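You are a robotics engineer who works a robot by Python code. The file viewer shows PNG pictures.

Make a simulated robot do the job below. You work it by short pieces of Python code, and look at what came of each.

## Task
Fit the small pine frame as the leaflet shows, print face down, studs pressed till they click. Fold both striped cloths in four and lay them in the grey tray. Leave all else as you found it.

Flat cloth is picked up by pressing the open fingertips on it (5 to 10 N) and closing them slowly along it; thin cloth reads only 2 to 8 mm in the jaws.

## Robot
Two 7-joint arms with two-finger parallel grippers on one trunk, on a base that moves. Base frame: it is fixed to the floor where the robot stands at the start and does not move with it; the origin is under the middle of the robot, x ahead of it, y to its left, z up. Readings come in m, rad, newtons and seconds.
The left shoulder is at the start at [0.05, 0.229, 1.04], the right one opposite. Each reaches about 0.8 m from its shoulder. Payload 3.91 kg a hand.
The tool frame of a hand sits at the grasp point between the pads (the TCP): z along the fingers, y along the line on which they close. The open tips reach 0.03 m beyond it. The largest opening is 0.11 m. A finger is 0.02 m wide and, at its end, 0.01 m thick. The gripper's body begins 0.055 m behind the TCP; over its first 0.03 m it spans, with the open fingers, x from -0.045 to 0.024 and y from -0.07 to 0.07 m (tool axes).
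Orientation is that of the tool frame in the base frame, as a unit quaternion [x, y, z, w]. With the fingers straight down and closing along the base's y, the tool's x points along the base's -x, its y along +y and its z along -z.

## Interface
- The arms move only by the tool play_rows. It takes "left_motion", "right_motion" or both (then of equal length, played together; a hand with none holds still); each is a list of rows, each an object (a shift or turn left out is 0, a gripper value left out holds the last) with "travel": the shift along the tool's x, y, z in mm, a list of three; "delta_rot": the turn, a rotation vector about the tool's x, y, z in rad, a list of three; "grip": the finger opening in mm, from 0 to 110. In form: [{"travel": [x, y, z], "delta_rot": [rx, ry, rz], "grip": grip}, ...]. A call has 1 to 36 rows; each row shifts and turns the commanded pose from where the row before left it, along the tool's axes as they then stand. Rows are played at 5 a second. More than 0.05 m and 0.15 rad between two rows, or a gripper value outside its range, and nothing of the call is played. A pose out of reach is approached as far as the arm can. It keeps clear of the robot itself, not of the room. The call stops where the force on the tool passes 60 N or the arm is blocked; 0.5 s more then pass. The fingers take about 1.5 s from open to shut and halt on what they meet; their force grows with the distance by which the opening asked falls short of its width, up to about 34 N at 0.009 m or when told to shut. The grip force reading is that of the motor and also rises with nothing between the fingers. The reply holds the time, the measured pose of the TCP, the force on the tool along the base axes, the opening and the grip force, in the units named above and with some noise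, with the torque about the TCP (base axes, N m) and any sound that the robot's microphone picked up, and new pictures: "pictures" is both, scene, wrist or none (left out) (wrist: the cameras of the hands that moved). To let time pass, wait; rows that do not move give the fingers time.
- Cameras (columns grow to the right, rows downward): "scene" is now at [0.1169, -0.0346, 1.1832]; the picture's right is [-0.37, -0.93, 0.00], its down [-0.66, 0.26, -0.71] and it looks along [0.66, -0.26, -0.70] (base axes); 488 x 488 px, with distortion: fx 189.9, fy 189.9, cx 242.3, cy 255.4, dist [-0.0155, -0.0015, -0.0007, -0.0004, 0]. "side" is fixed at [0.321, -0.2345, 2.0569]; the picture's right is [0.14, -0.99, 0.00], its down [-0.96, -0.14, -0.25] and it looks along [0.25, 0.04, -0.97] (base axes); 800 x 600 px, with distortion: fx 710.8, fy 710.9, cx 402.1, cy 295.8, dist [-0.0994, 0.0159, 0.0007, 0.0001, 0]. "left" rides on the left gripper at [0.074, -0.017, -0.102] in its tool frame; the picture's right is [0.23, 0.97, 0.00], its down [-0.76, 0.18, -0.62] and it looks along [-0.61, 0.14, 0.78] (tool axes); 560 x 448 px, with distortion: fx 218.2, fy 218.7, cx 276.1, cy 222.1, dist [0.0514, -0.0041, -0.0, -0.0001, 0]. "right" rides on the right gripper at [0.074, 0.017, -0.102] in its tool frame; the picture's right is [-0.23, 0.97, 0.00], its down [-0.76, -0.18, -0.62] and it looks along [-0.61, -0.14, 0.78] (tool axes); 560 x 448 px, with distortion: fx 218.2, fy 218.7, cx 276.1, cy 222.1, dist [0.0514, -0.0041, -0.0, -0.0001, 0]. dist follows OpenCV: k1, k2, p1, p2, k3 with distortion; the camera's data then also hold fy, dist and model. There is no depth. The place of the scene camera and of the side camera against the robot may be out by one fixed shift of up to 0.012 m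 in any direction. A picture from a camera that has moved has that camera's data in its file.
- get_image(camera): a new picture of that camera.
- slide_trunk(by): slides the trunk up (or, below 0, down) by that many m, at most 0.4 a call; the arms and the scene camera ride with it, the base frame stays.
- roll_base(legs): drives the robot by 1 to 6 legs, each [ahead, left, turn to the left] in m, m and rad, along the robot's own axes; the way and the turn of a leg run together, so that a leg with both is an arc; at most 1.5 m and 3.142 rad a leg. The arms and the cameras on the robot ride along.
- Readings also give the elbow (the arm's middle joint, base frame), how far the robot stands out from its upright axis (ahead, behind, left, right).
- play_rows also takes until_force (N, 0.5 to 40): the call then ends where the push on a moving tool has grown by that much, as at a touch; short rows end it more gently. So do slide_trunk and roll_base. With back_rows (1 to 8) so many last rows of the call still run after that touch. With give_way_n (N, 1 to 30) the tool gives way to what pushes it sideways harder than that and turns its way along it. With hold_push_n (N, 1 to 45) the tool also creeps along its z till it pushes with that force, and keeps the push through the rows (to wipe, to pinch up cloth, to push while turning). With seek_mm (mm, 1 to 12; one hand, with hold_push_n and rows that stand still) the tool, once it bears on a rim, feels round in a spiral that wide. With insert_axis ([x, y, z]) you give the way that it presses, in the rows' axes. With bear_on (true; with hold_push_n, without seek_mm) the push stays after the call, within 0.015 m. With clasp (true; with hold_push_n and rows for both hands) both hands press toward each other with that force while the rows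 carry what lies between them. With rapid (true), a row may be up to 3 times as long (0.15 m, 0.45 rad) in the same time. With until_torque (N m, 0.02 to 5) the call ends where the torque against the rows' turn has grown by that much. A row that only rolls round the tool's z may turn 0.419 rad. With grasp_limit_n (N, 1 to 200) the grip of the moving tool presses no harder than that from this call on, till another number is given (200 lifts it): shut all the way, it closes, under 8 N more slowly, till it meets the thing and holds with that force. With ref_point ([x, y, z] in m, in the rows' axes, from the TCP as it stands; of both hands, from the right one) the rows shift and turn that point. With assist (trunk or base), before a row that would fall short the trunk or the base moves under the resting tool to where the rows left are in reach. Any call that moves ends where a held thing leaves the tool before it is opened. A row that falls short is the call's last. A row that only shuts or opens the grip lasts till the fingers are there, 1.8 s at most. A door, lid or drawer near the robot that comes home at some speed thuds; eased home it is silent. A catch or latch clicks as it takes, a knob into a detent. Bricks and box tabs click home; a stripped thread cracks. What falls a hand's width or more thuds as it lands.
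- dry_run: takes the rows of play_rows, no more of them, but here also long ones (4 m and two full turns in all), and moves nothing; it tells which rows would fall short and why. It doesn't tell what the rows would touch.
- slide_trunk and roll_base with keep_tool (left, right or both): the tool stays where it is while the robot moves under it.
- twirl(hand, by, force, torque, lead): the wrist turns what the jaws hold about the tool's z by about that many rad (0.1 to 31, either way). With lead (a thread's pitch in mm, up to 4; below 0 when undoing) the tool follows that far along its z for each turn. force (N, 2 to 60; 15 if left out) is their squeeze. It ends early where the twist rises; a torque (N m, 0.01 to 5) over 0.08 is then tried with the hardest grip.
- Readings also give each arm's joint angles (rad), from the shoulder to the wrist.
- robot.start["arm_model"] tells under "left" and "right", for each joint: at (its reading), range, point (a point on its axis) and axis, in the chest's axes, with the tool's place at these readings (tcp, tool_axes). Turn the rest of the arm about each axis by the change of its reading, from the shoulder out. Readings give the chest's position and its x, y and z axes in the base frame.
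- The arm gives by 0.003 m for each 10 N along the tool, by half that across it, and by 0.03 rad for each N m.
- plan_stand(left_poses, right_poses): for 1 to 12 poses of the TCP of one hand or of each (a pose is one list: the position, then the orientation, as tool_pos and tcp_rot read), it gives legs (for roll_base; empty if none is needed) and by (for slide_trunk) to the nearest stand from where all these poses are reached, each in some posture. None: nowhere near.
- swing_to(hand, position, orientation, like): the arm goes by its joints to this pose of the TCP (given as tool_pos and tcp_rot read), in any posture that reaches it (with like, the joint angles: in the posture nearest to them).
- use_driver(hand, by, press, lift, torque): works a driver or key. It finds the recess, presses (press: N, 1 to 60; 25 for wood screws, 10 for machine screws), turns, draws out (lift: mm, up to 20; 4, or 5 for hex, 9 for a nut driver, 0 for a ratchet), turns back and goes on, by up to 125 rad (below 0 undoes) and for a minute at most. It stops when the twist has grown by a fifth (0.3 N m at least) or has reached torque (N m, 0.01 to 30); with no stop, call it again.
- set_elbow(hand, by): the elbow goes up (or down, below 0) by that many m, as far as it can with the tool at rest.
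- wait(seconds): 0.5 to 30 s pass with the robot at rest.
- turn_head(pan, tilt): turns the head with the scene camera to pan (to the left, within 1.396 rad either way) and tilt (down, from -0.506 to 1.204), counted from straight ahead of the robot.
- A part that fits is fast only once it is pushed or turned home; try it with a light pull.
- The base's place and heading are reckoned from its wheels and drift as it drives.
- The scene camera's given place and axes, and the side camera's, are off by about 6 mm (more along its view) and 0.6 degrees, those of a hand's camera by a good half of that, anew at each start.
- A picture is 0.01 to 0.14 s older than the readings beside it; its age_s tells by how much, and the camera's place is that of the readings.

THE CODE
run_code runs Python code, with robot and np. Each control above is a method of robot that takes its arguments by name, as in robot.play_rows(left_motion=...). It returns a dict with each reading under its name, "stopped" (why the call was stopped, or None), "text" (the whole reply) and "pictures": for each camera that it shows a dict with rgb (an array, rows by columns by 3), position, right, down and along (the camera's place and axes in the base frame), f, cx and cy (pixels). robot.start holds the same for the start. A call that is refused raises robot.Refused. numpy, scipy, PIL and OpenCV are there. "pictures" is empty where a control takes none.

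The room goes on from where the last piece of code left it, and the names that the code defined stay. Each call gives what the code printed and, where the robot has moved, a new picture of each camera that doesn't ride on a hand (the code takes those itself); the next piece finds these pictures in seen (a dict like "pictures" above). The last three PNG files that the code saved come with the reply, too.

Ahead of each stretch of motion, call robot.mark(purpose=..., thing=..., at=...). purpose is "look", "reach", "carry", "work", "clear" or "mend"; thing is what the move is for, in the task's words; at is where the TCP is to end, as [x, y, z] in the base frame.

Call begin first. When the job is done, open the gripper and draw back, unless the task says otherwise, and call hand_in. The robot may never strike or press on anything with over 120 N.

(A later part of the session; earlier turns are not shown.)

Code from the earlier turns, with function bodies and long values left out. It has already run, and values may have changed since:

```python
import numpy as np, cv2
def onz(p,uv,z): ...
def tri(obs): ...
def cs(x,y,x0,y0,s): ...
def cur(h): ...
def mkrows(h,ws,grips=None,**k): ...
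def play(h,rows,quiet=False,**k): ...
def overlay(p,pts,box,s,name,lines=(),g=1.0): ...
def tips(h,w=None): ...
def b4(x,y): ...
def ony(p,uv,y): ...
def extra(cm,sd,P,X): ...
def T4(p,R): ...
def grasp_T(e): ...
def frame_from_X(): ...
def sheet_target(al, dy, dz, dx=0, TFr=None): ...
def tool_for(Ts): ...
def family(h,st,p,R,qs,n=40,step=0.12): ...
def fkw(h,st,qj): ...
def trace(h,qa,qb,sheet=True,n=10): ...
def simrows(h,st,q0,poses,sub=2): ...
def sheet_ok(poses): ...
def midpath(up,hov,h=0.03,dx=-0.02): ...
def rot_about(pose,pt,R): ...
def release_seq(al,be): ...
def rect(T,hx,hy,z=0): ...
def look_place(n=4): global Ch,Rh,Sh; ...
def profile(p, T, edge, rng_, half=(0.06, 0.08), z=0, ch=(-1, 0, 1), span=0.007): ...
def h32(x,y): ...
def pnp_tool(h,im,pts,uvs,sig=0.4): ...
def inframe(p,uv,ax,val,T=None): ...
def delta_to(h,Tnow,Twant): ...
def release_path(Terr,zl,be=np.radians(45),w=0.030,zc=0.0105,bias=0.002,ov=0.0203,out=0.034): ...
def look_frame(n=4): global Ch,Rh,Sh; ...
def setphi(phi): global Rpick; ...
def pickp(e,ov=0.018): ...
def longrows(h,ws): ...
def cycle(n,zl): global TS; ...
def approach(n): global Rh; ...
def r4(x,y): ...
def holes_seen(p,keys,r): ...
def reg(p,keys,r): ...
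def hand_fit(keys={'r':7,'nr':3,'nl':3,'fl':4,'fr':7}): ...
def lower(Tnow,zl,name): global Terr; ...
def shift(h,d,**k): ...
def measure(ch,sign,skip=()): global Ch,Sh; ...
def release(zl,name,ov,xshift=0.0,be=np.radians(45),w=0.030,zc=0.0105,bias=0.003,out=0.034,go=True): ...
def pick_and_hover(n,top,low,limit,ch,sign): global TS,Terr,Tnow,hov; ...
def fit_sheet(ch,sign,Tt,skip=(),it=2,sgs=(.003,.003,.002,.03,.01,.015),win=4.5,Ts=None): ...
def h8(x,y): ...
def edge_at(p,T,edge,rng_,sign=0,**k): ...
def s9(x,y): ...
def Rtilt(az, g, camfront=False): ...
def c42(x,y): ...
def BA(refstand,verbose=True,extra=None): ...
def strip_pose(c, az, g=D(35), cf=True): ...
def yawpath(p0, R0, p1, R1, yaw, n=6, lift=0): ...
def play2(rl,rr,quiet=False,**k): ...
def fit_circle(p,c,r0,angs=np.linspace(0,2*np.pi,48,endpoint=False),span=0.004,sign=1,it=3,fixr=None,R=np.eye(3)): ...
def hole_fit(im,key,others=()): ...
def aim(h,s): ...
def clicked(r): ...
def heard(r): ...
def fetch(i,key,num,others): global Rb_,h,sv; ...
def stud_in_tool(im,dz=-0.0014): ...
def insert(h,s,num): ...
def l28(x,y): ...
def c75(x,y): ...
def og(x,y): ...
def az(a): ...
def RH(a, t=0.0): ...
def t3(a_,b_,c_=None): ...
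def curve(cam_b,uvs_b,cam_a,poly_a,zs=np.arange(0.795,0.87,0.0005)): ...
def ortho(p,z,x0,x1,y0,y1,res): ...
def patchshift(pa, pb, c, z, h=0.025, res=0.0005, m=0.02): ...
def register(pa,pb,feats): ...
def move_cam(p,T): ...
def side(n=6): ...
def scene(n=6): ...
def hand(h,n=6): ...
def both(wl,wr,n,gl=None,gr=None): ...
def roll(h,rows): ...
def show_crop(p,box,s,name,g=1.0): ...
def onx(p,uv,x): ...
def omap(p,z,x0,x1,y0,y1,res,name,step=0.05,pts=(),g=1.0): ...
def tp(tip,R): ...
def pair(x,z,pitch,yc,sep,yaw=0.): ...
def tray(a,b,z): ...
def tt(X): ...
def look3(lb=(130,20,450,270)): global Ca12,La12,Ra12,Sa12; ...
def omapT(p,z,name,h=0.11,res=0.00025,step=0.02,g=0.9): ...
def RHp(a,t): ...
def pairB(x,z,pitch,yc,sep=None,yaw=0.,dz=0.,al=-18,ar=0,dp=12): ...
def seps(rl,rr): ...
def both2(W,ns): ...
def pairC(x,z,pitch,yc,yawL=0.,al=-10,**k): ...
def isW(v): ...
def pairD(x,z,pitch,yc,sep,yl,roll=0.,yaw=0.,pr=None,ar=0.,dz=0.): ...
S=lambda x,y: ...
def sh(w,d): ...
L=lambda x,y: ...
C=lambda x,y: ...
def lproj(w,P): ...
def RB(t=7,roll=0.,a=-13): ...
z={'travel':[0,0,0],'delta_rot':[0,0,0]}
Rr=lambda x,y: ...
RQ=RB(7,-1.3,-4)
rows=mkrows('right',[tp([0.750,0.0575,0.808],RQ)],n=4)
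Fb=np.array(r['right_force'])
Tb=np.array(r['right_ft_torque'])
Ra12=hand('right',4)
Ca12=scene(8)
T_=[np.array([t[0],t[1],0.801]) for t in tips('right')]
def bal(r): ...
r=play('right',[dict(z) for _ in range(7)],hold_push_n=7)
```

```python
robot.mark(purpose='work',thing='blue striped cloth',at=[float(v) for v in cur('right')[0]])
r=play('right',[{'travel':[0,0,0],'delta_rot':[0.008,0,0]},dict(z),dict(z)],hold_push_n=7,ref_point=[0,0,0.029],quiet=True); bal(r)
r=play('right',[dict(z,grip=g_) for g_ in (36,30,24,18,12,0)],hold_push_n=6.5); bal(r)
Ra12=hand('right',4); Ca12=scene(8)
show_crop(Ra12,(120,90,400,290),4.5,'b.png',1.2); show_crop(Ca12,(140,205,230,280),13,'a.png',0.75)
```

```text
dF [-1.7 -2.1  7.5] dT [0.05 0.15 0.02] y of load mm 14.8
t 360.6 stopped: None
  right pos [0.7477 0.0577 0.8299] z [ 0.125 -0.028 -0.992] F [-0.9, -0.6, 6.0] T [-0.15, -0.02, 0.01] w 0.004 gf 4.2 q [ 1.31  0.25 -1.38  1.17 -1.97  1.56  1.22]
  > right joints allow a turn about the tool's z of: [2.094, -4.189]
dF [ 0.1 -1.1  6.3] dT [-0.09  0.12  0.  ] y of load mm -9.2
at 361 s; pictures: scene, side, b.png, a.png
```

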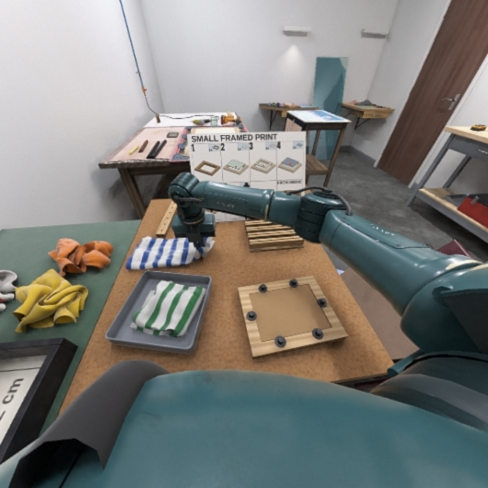

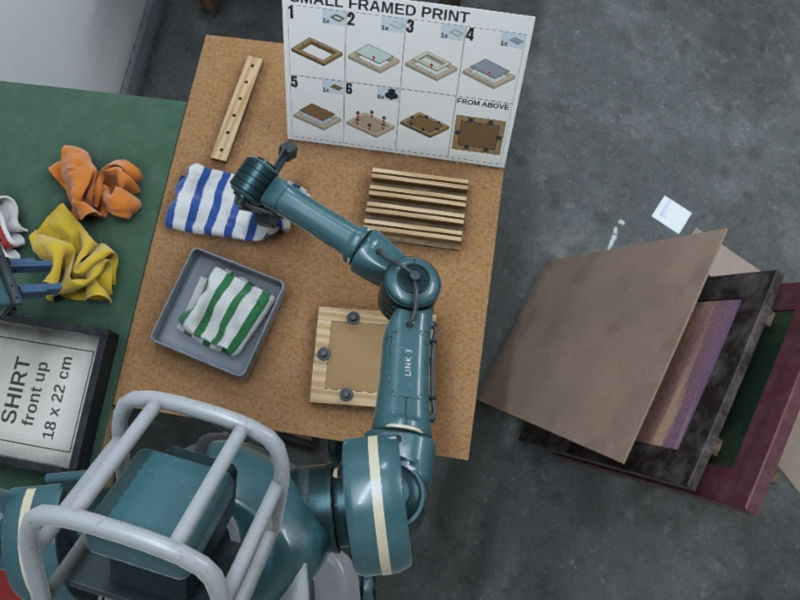

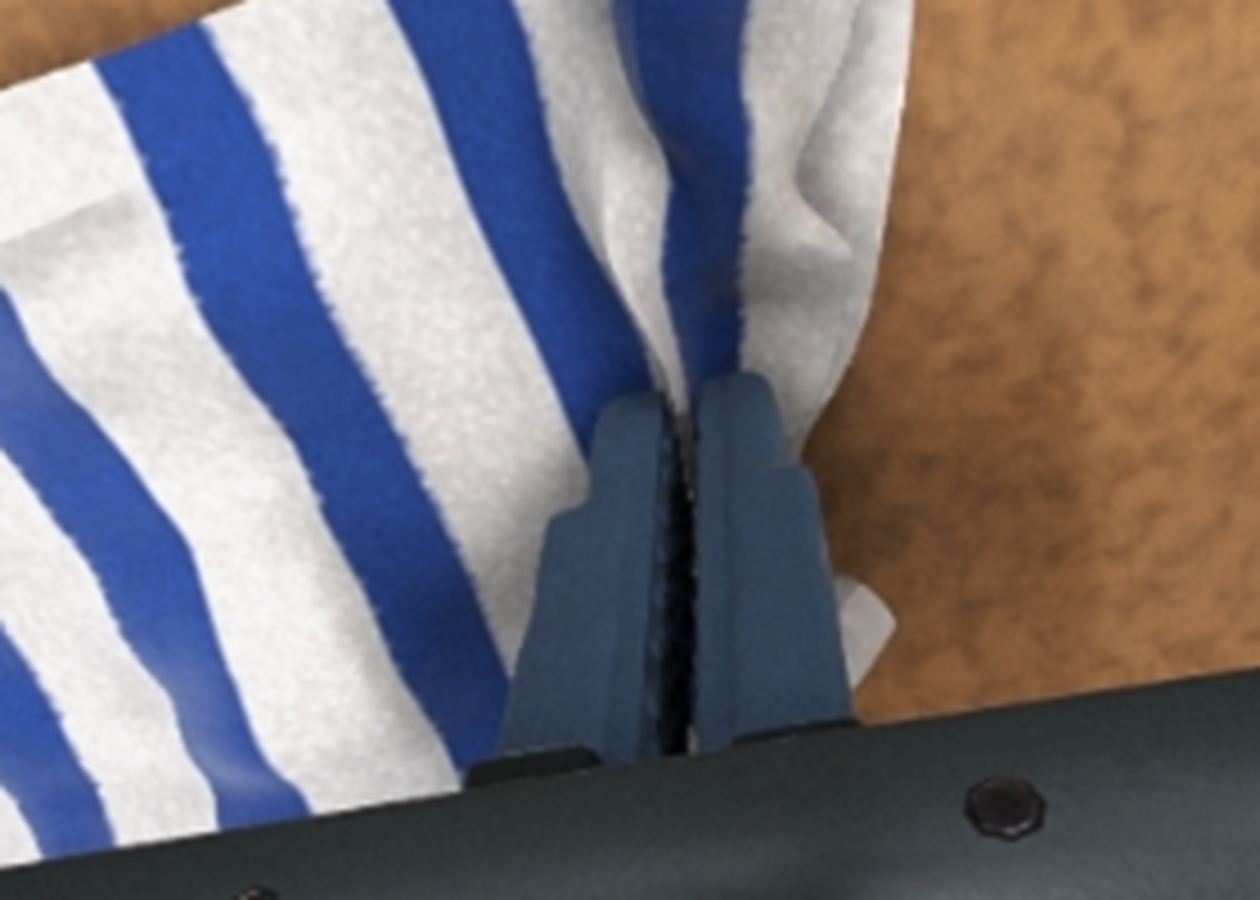

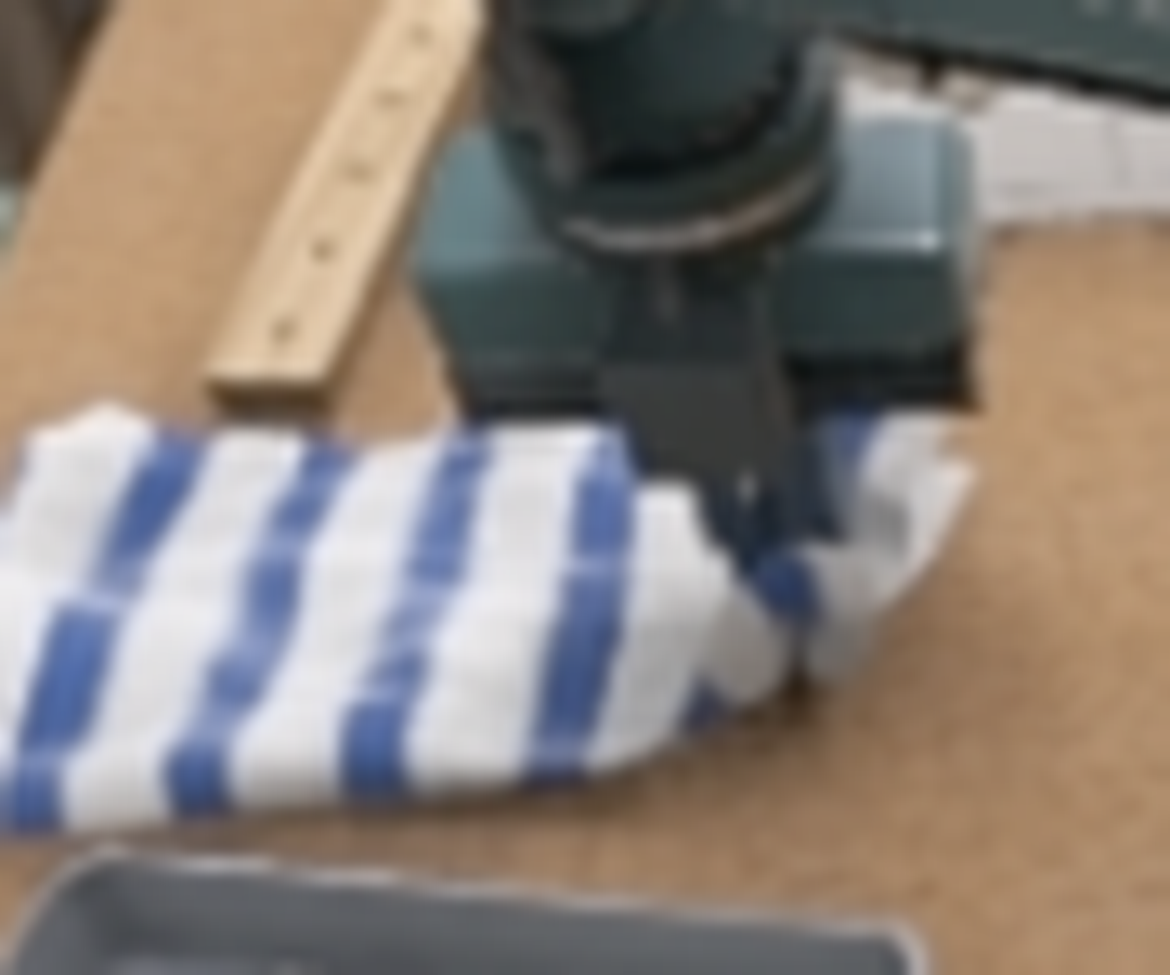

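```python
r=play('right',[{'travel':[0,0,-1.5],'delta_rot':[0,0,0],'grip':0},dict(z,grip=0),dict(z,grip=0)])
if r['right_finger_force']>20:
    robot.mark(purpose='carry',thing='blue striped cloth',at=[float(v) for v in tp(tray(0,-0.064,1.09),RB(14,15))[0]])
    r=play('right',mkrows('right',[tp([0.751,0.062,0.845],RB(8,6,-4))],v=0.1))
Ra12=hand('right',4); Ca12=scene(10)
show_crop(Ra12,(120,90,400,290),4.5,'b.png',1.2); show_crop(Ca12,(140,205,230,280),13,'a.png',0.75)
```

```text
t 361.3 stopped: None
  right pos [0.7476 0.0578 0.83  ] z [ 0.125 -0.028 -0.992] F [-0.7, -0.2, 3.8] T [-0.13, -0.06, 0.01] w 0.0039 gf 3.8 q [ 1.31  0.25 -1.38  1.17 -1.97  1.56  1.22]
  > right joints allow a turn about the tool's z of: [2.094, -4.189]
at 361 s; pictures: scene, side, b.png, a.png
```

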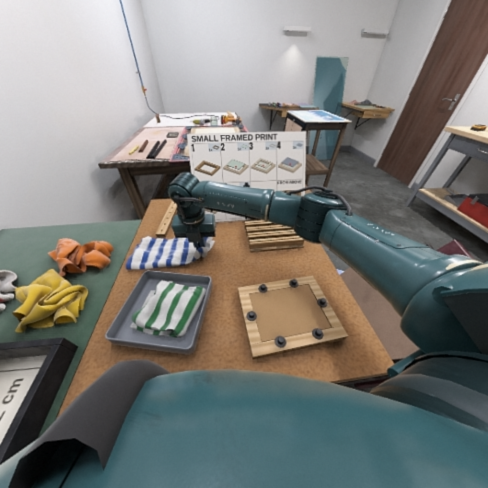

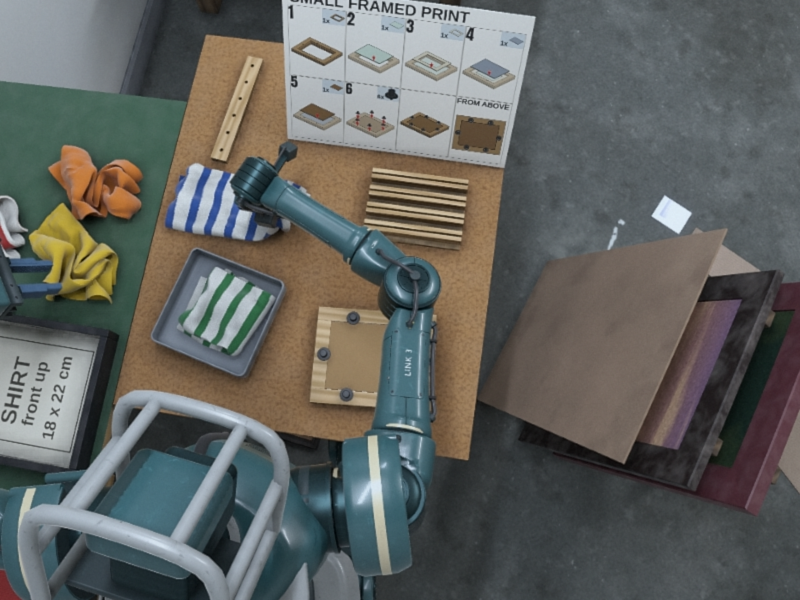

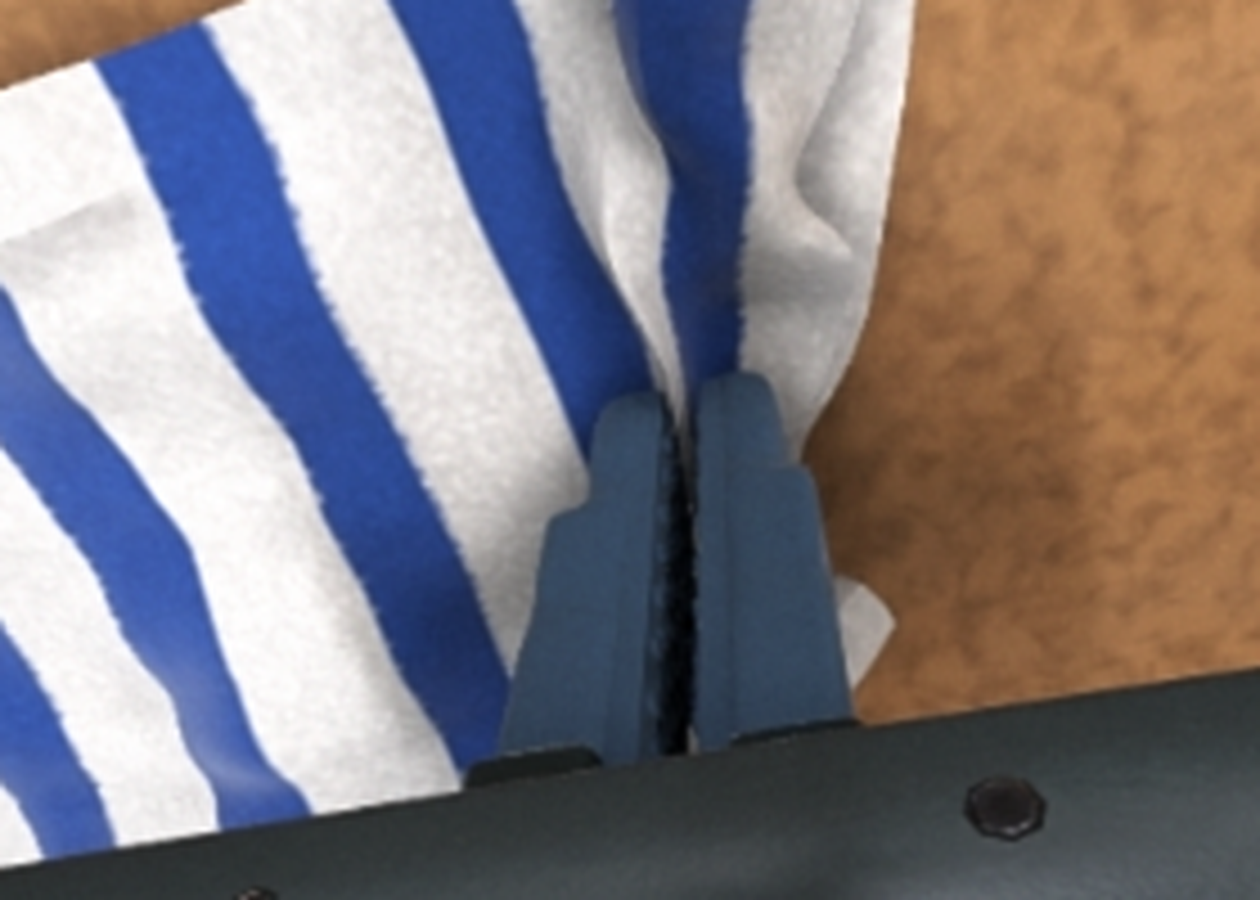

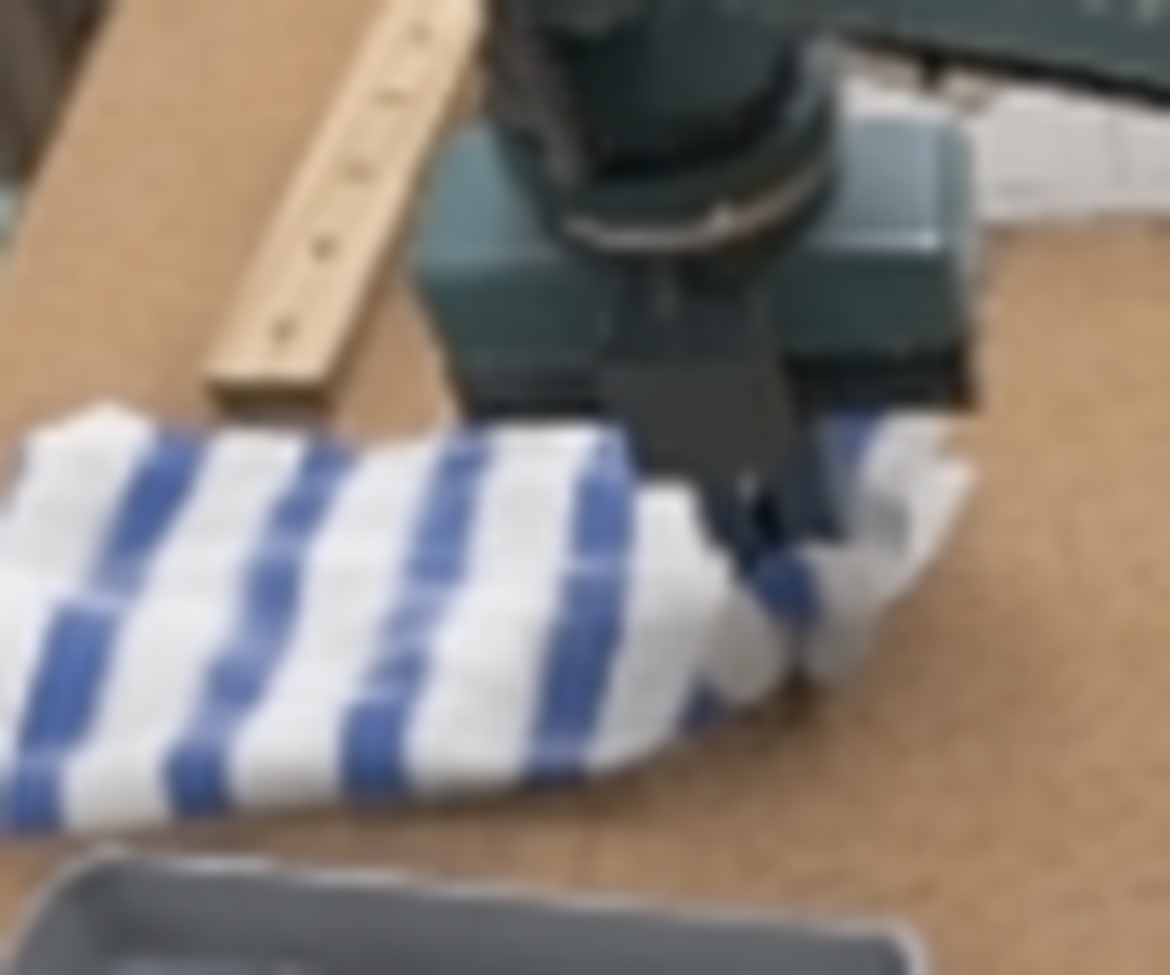

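```python
r=play('right',[dict(z,grip=0),dict(z,grip=0),dict(z,grip=0)],grasp_limit_n=200)
if r['right_finger_force']>20:
    robot.mark(purpose='carry',thing='blue striped cloth',at=[float(v) for v in tp(tray(0,-0.064,1.09),RB(14,15))[0]])
    r=play('right',mkrows('right',[tp([0.751,0.062,0.845],RB(8,6,-4))],v=0.1))
Ra12=hand('right',4); Ca12=scene(10)
show_crop(Ra12,(120,90,400,290),4.5,'b.png',1.2); show_crop(Ca12,(140,205,230,280),13,'a.png',0.75)
```

```text
t 362.0 stopped: None
  right pos [0.7477 0.0577 0.83  ] z [ 0.125 -0.028 -0.992] F [-0.7, -0.1, 4.0] T [-0.12, -0.03, 0.01] w 0.0039 gf 4.1 q [ 1.31  0.25 -1.38  1.17 -1.97  1.56  1.22]
  > right joints allow a turn about the tool's z of: [2.094, -4.189]
at 362 s; pictures: scene, side, b.png, a.png
```

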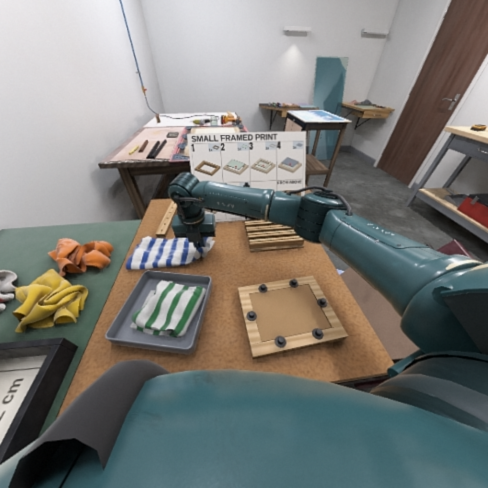

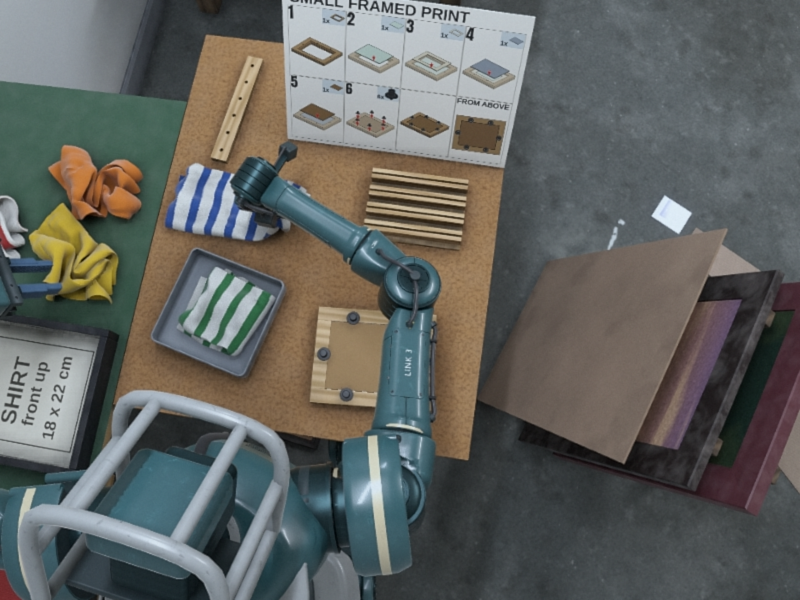

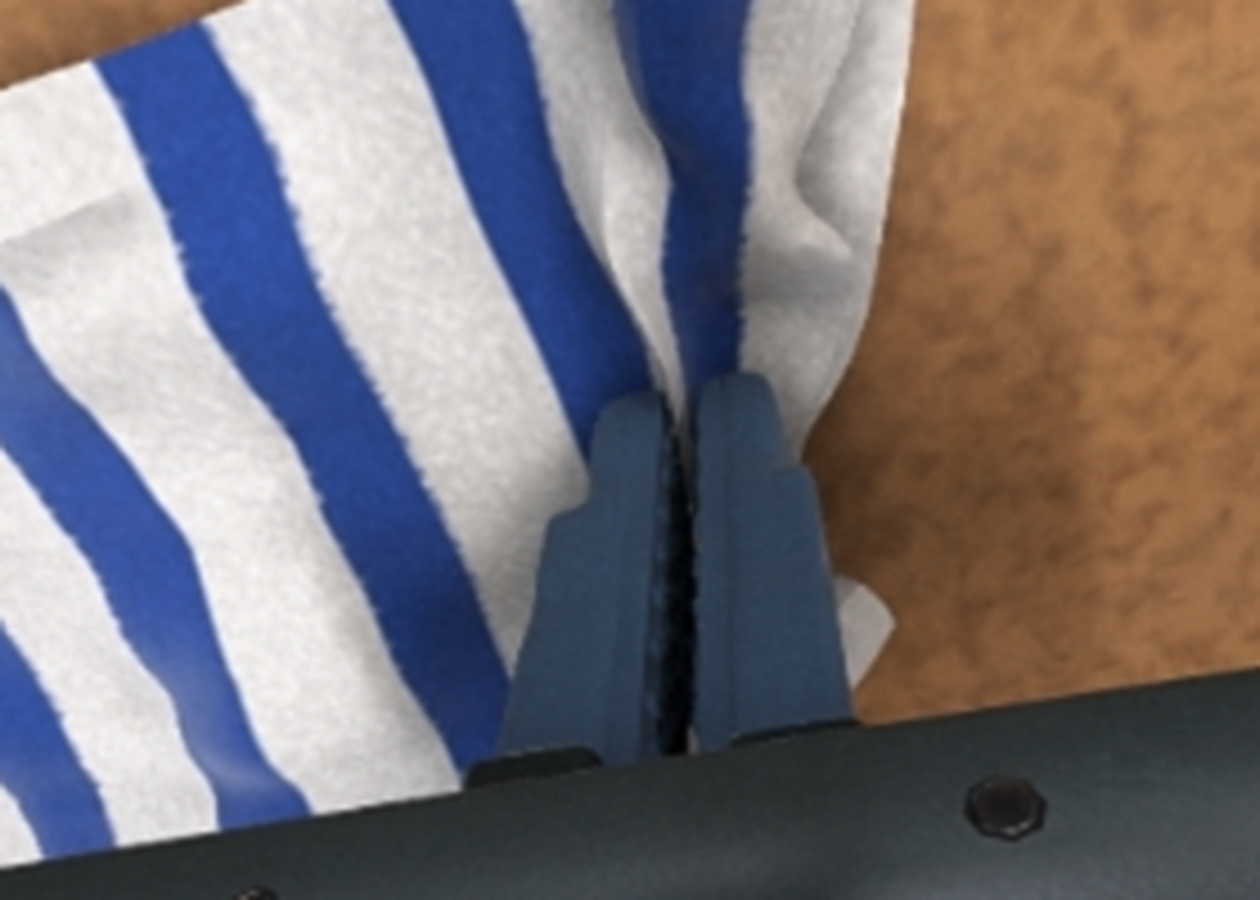

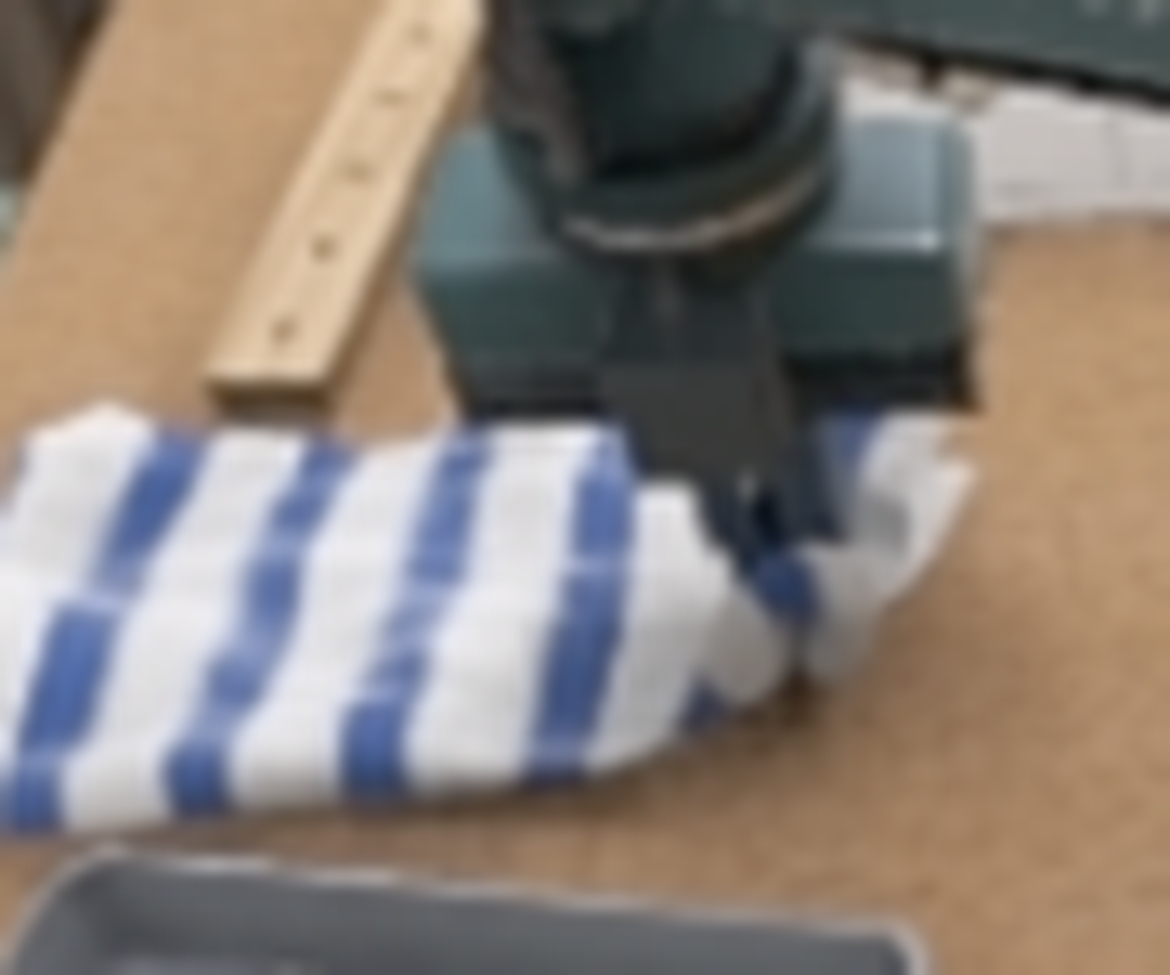

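```python
r=play('right',[{'travel':[0,0,-1.5],'delta_rot':[0,0,0],'grip':0},dict(z,grip=0)])
robot.mark(purpose='carry',thing='blue striped cloth',at=[float(v) for v in tp(tray(0,-0.064,1.09),RB(14,15))[0]])
r=play('right',mkrows('right',[tp([0.751,0.062,0.845],RB(8,6,-4))],v=0.08))
Ra12=hand('right',4); Ca12=scene(10)
show_crop(Ra12,(120,90,400,290),4.5,'b.png',1.2); show_crop(Ca12,(140,205,230,280),13,'a.png',0.75)
```

```text
t 362.5 stopped: None
  right pos [0.7476 0.0577 0.8301] z [ 0.125 -0.028 -0.992] F [-0.4, 0.0, 2.2] T [-0.1, -0.06, 0.01] w 0.0039 gf 3.2 q [ 1.31  0.25 -1.38  1.17 -1.97  1.56  1.22]
  > right joints allow a turn about the tool's z of: [2.094, -4.189]
t 364.1 stopped: None
  right pos [0.7462 0.059  0.8729] z [ 0.148  0.096 -0.984] F [-0.6, 0.9, -0.6] T [-0.12, -0.08, -0.01] w 0.0029 gf 34.1 q [ 1.34  0.33 -1.31  1.3  -1.93  1.54  1.26]
  > right joints allow a turn about the tool's z of: [2.094, -4.189]
at 364 s; pictures: scene, side, b.png, a.png
```

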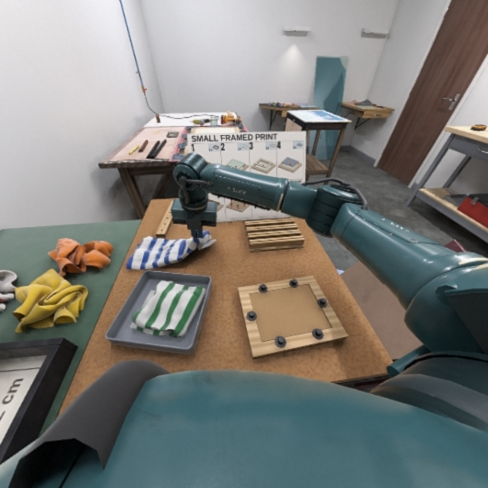

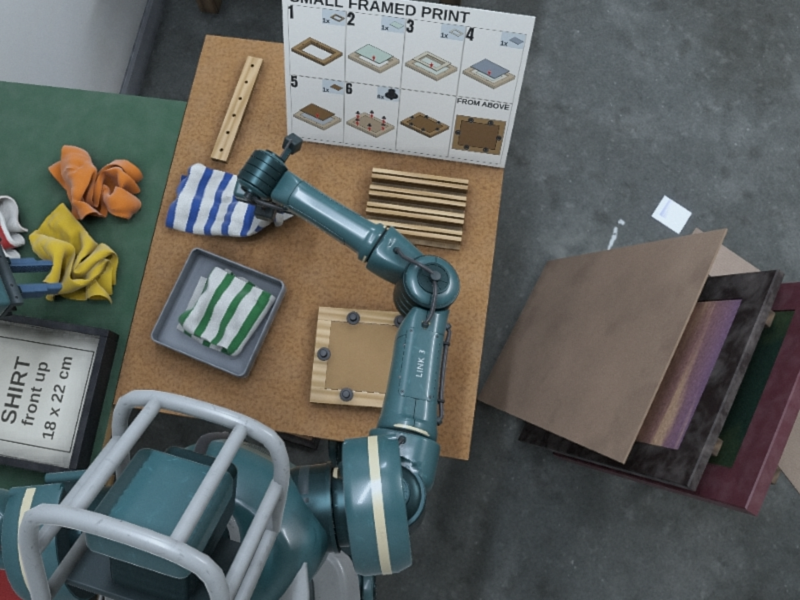

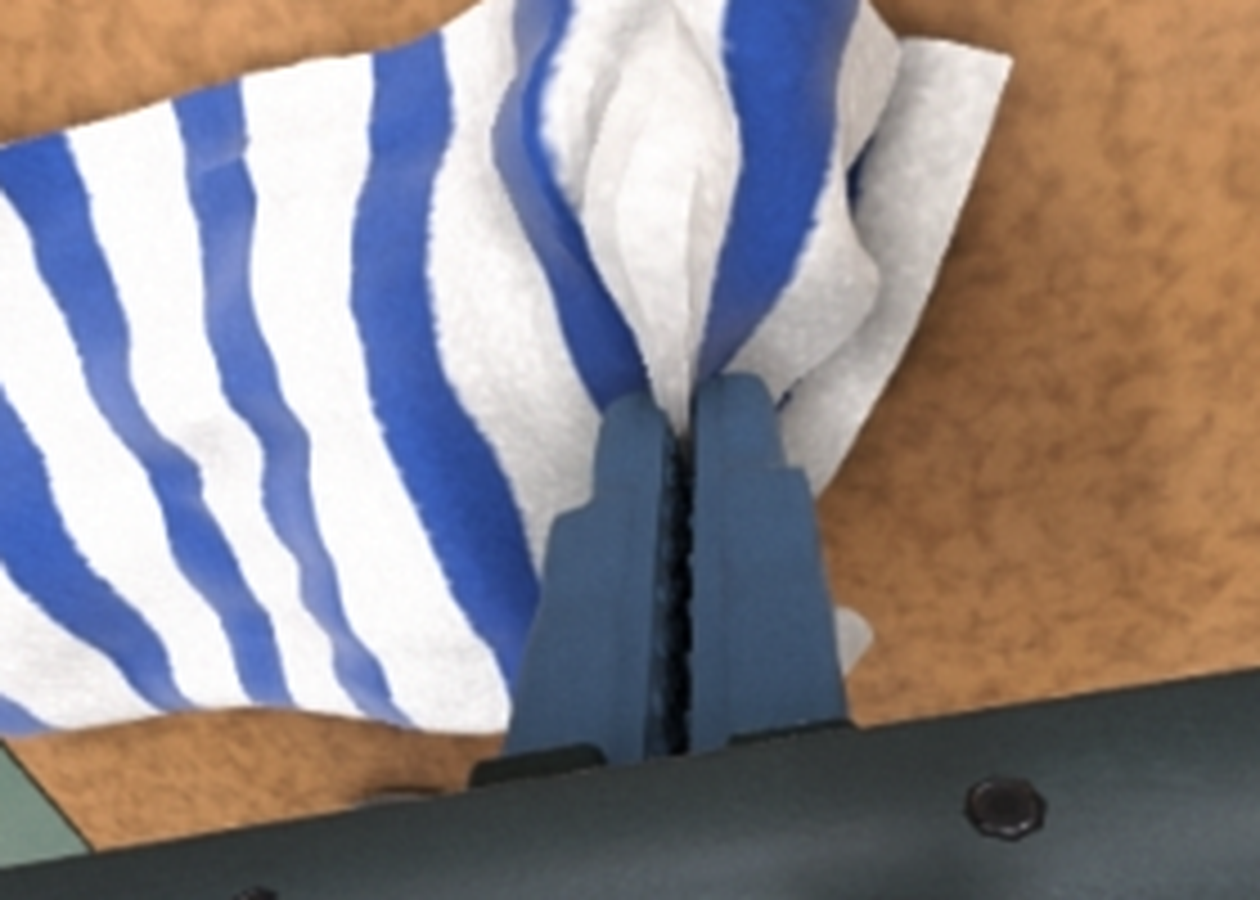

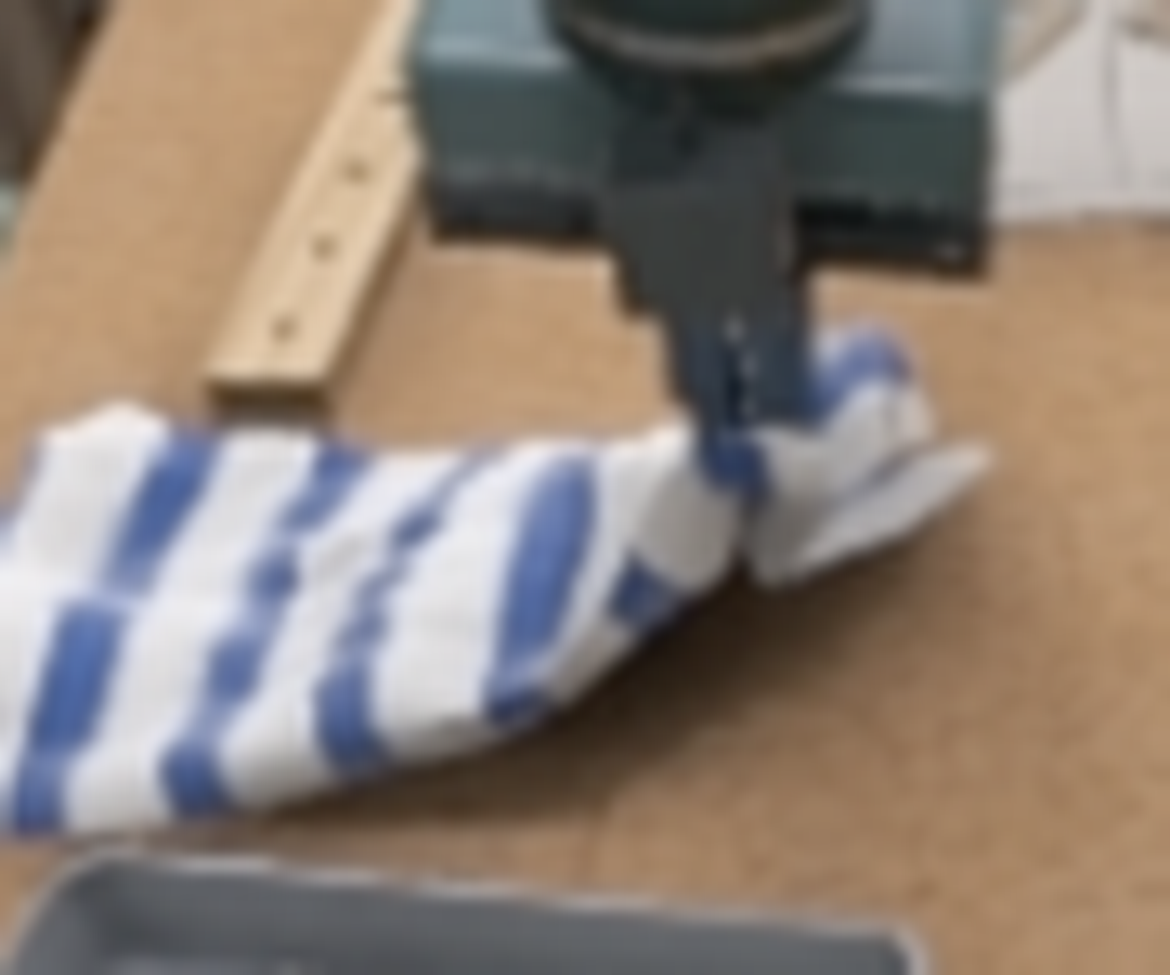

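```python
Rr=lambda x,y:(Ra12,cs(x,y,120,90,4.5)); C=lambda x,y:(Ca12,cs(x,y,140,205,13))
print('E',tri([Rr(1012,60),C(992,455)]))
print('fold corner',tri([Rr(872,635),C(775,578)]))
```

```text
E (array([0.7853, 0.0074, 0.8164]), [np.float64(0.5), np.float64(0.5)])
fold corner (array([0.7105, 0.0488, 0.8472]), [np.float64(5.8), np.float64(5.8)])
at 364 s; pictures: none, as the robot has not moved
```

```python
r=play('right',mkrows('right',[tp([0.752,0.095,0.93],RB(9,12,-5))],v=0.15))
Ra12=hand('right',4); Ca12=scene(10); La12=hand('left',4)
show_crop(Ra12,(80,60,420,300),3.7,'b.png',1.1); show_crop(Ca12,(115,185,230,285),10,'a.png',0.75)
```

```text
t 365.5 stopped: None
  right pos [0.7478 0.0894 0.9581] z [ 0.169  0.192 -0.967] F [-0.7, 0.7, -0.8] T [-0.09, -0.1, -0.03] w 0.0029 gf 33.7 q [ 1.46  0.28 -1.22  1.26 -1.86  1.6   1.29]
  > right joints allow a turn about the tool's z of: [1.745, -4.189]
at 366 s; pictures: scene, side, b.png, a.png
```

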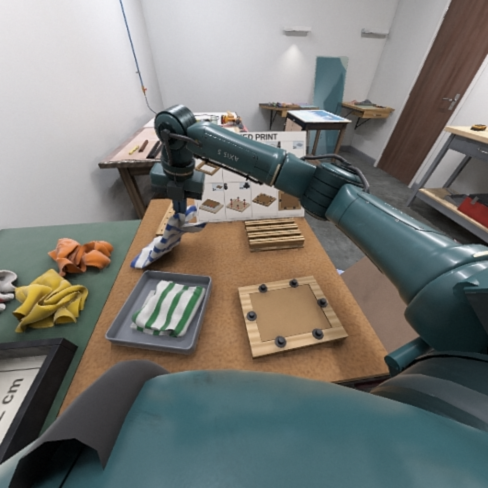

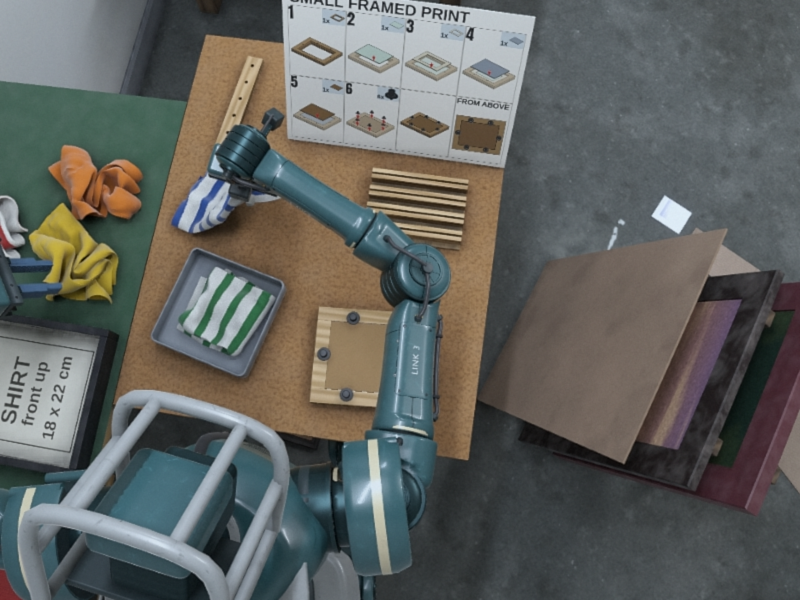

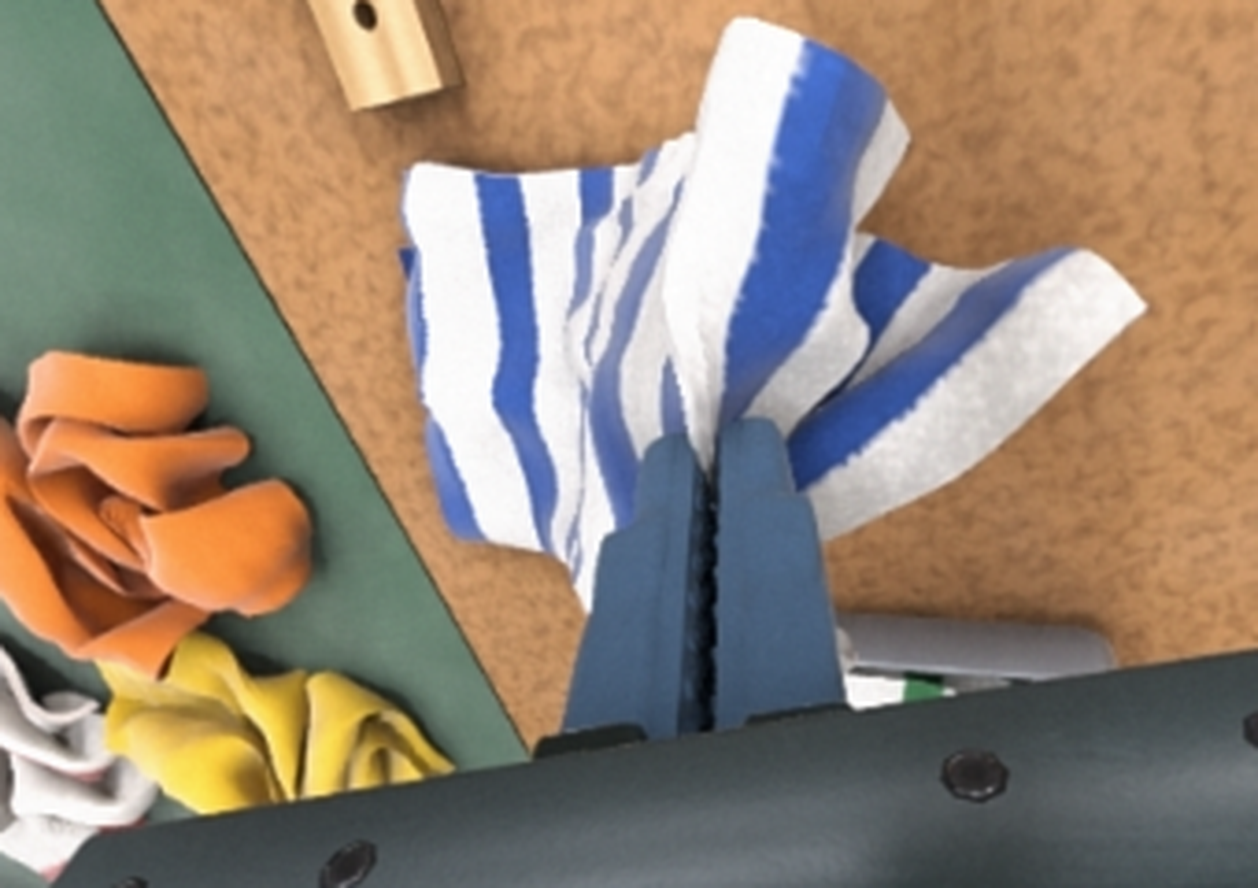

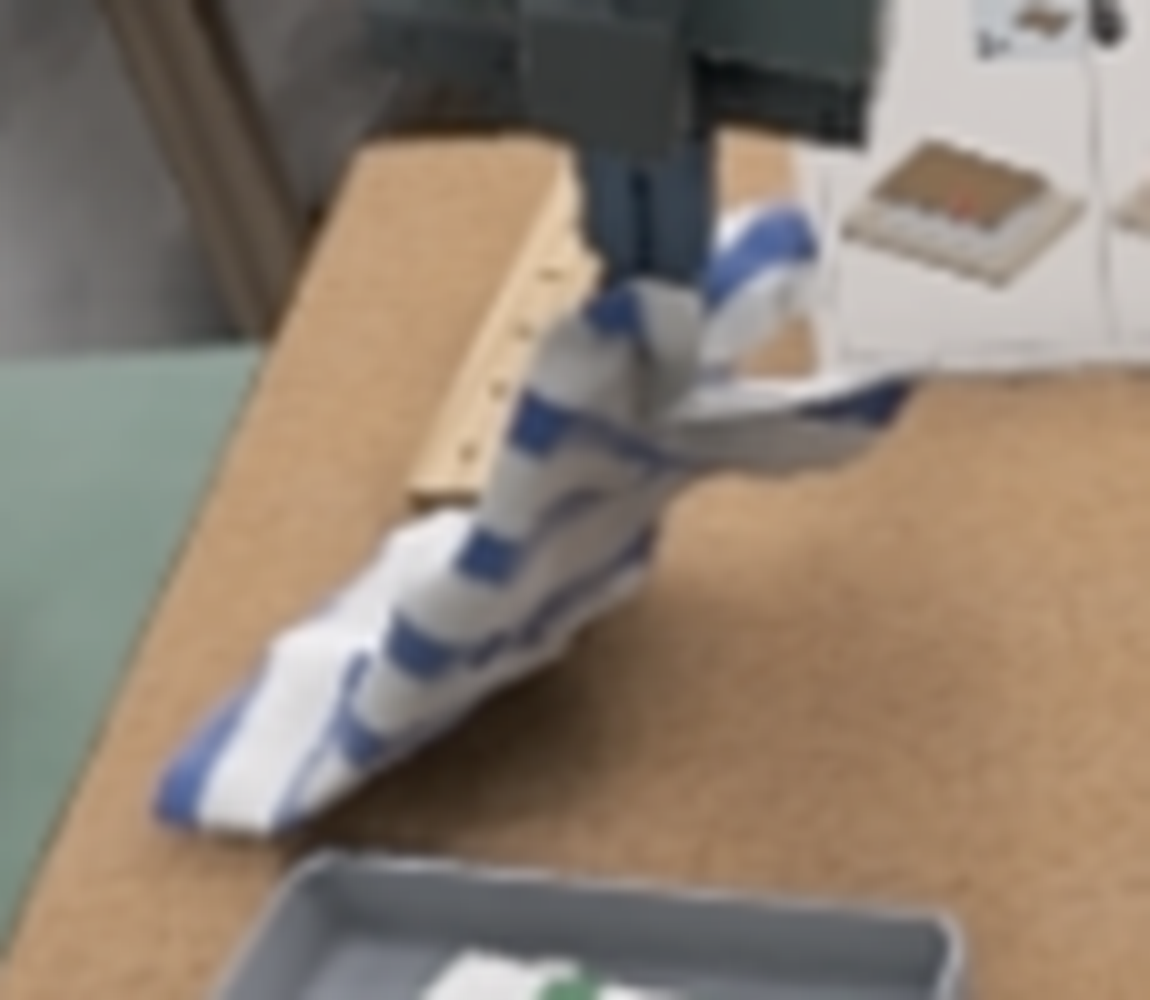

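```python
Sa12=side(8); Ca12=scene(14); La12=hand('left',6)
Rr=lambda x,y:(Ra12,cs(x,y,80,60,3.7)); C=lambda x,y:(Ca12,cs(x,y,115,185,10))
for nm,a,b in (('E',(1145,305),(850,465)),('E2',(1145,305),(912,382)),('s1',(1060,250),(895,385)),('A',(908,140),(812,305)),('s1top',(845,65),(790,210))):
    print(nm,tri([Rr(*a),C(*b)]))
show_crop(Sa12,(160,140,310,250),8,'b.png',0.8); show_crop(La12,(100,0,360,130),5,'c.png',0.9); show_crop(Ca12,(145,195,215,255),16,'a.png',0.7)
```

```text
E (array([0.7494, 0.0332, 0.8866]), [np.float64(16.3), np.float64(16.3)])
E2 (array([0.757 , 0.0244, 0.9057]), [np.float64(4.5), np.float64(4.5)])
s1 (array([0.7686, 0.0334, 0.8963]), [np.float64(1.8), np.float64(1.8)])
A (array([0.7945, 0.0561, 0.9085]), [np.float64(2.4), np.float64(2.4)])
s1top (array([0.8068, 0.0601, 0.9331]), [np.float64(1.5), np.float64(1.5)])
at 366 s; pictures: b.png, c.png, a.png
```

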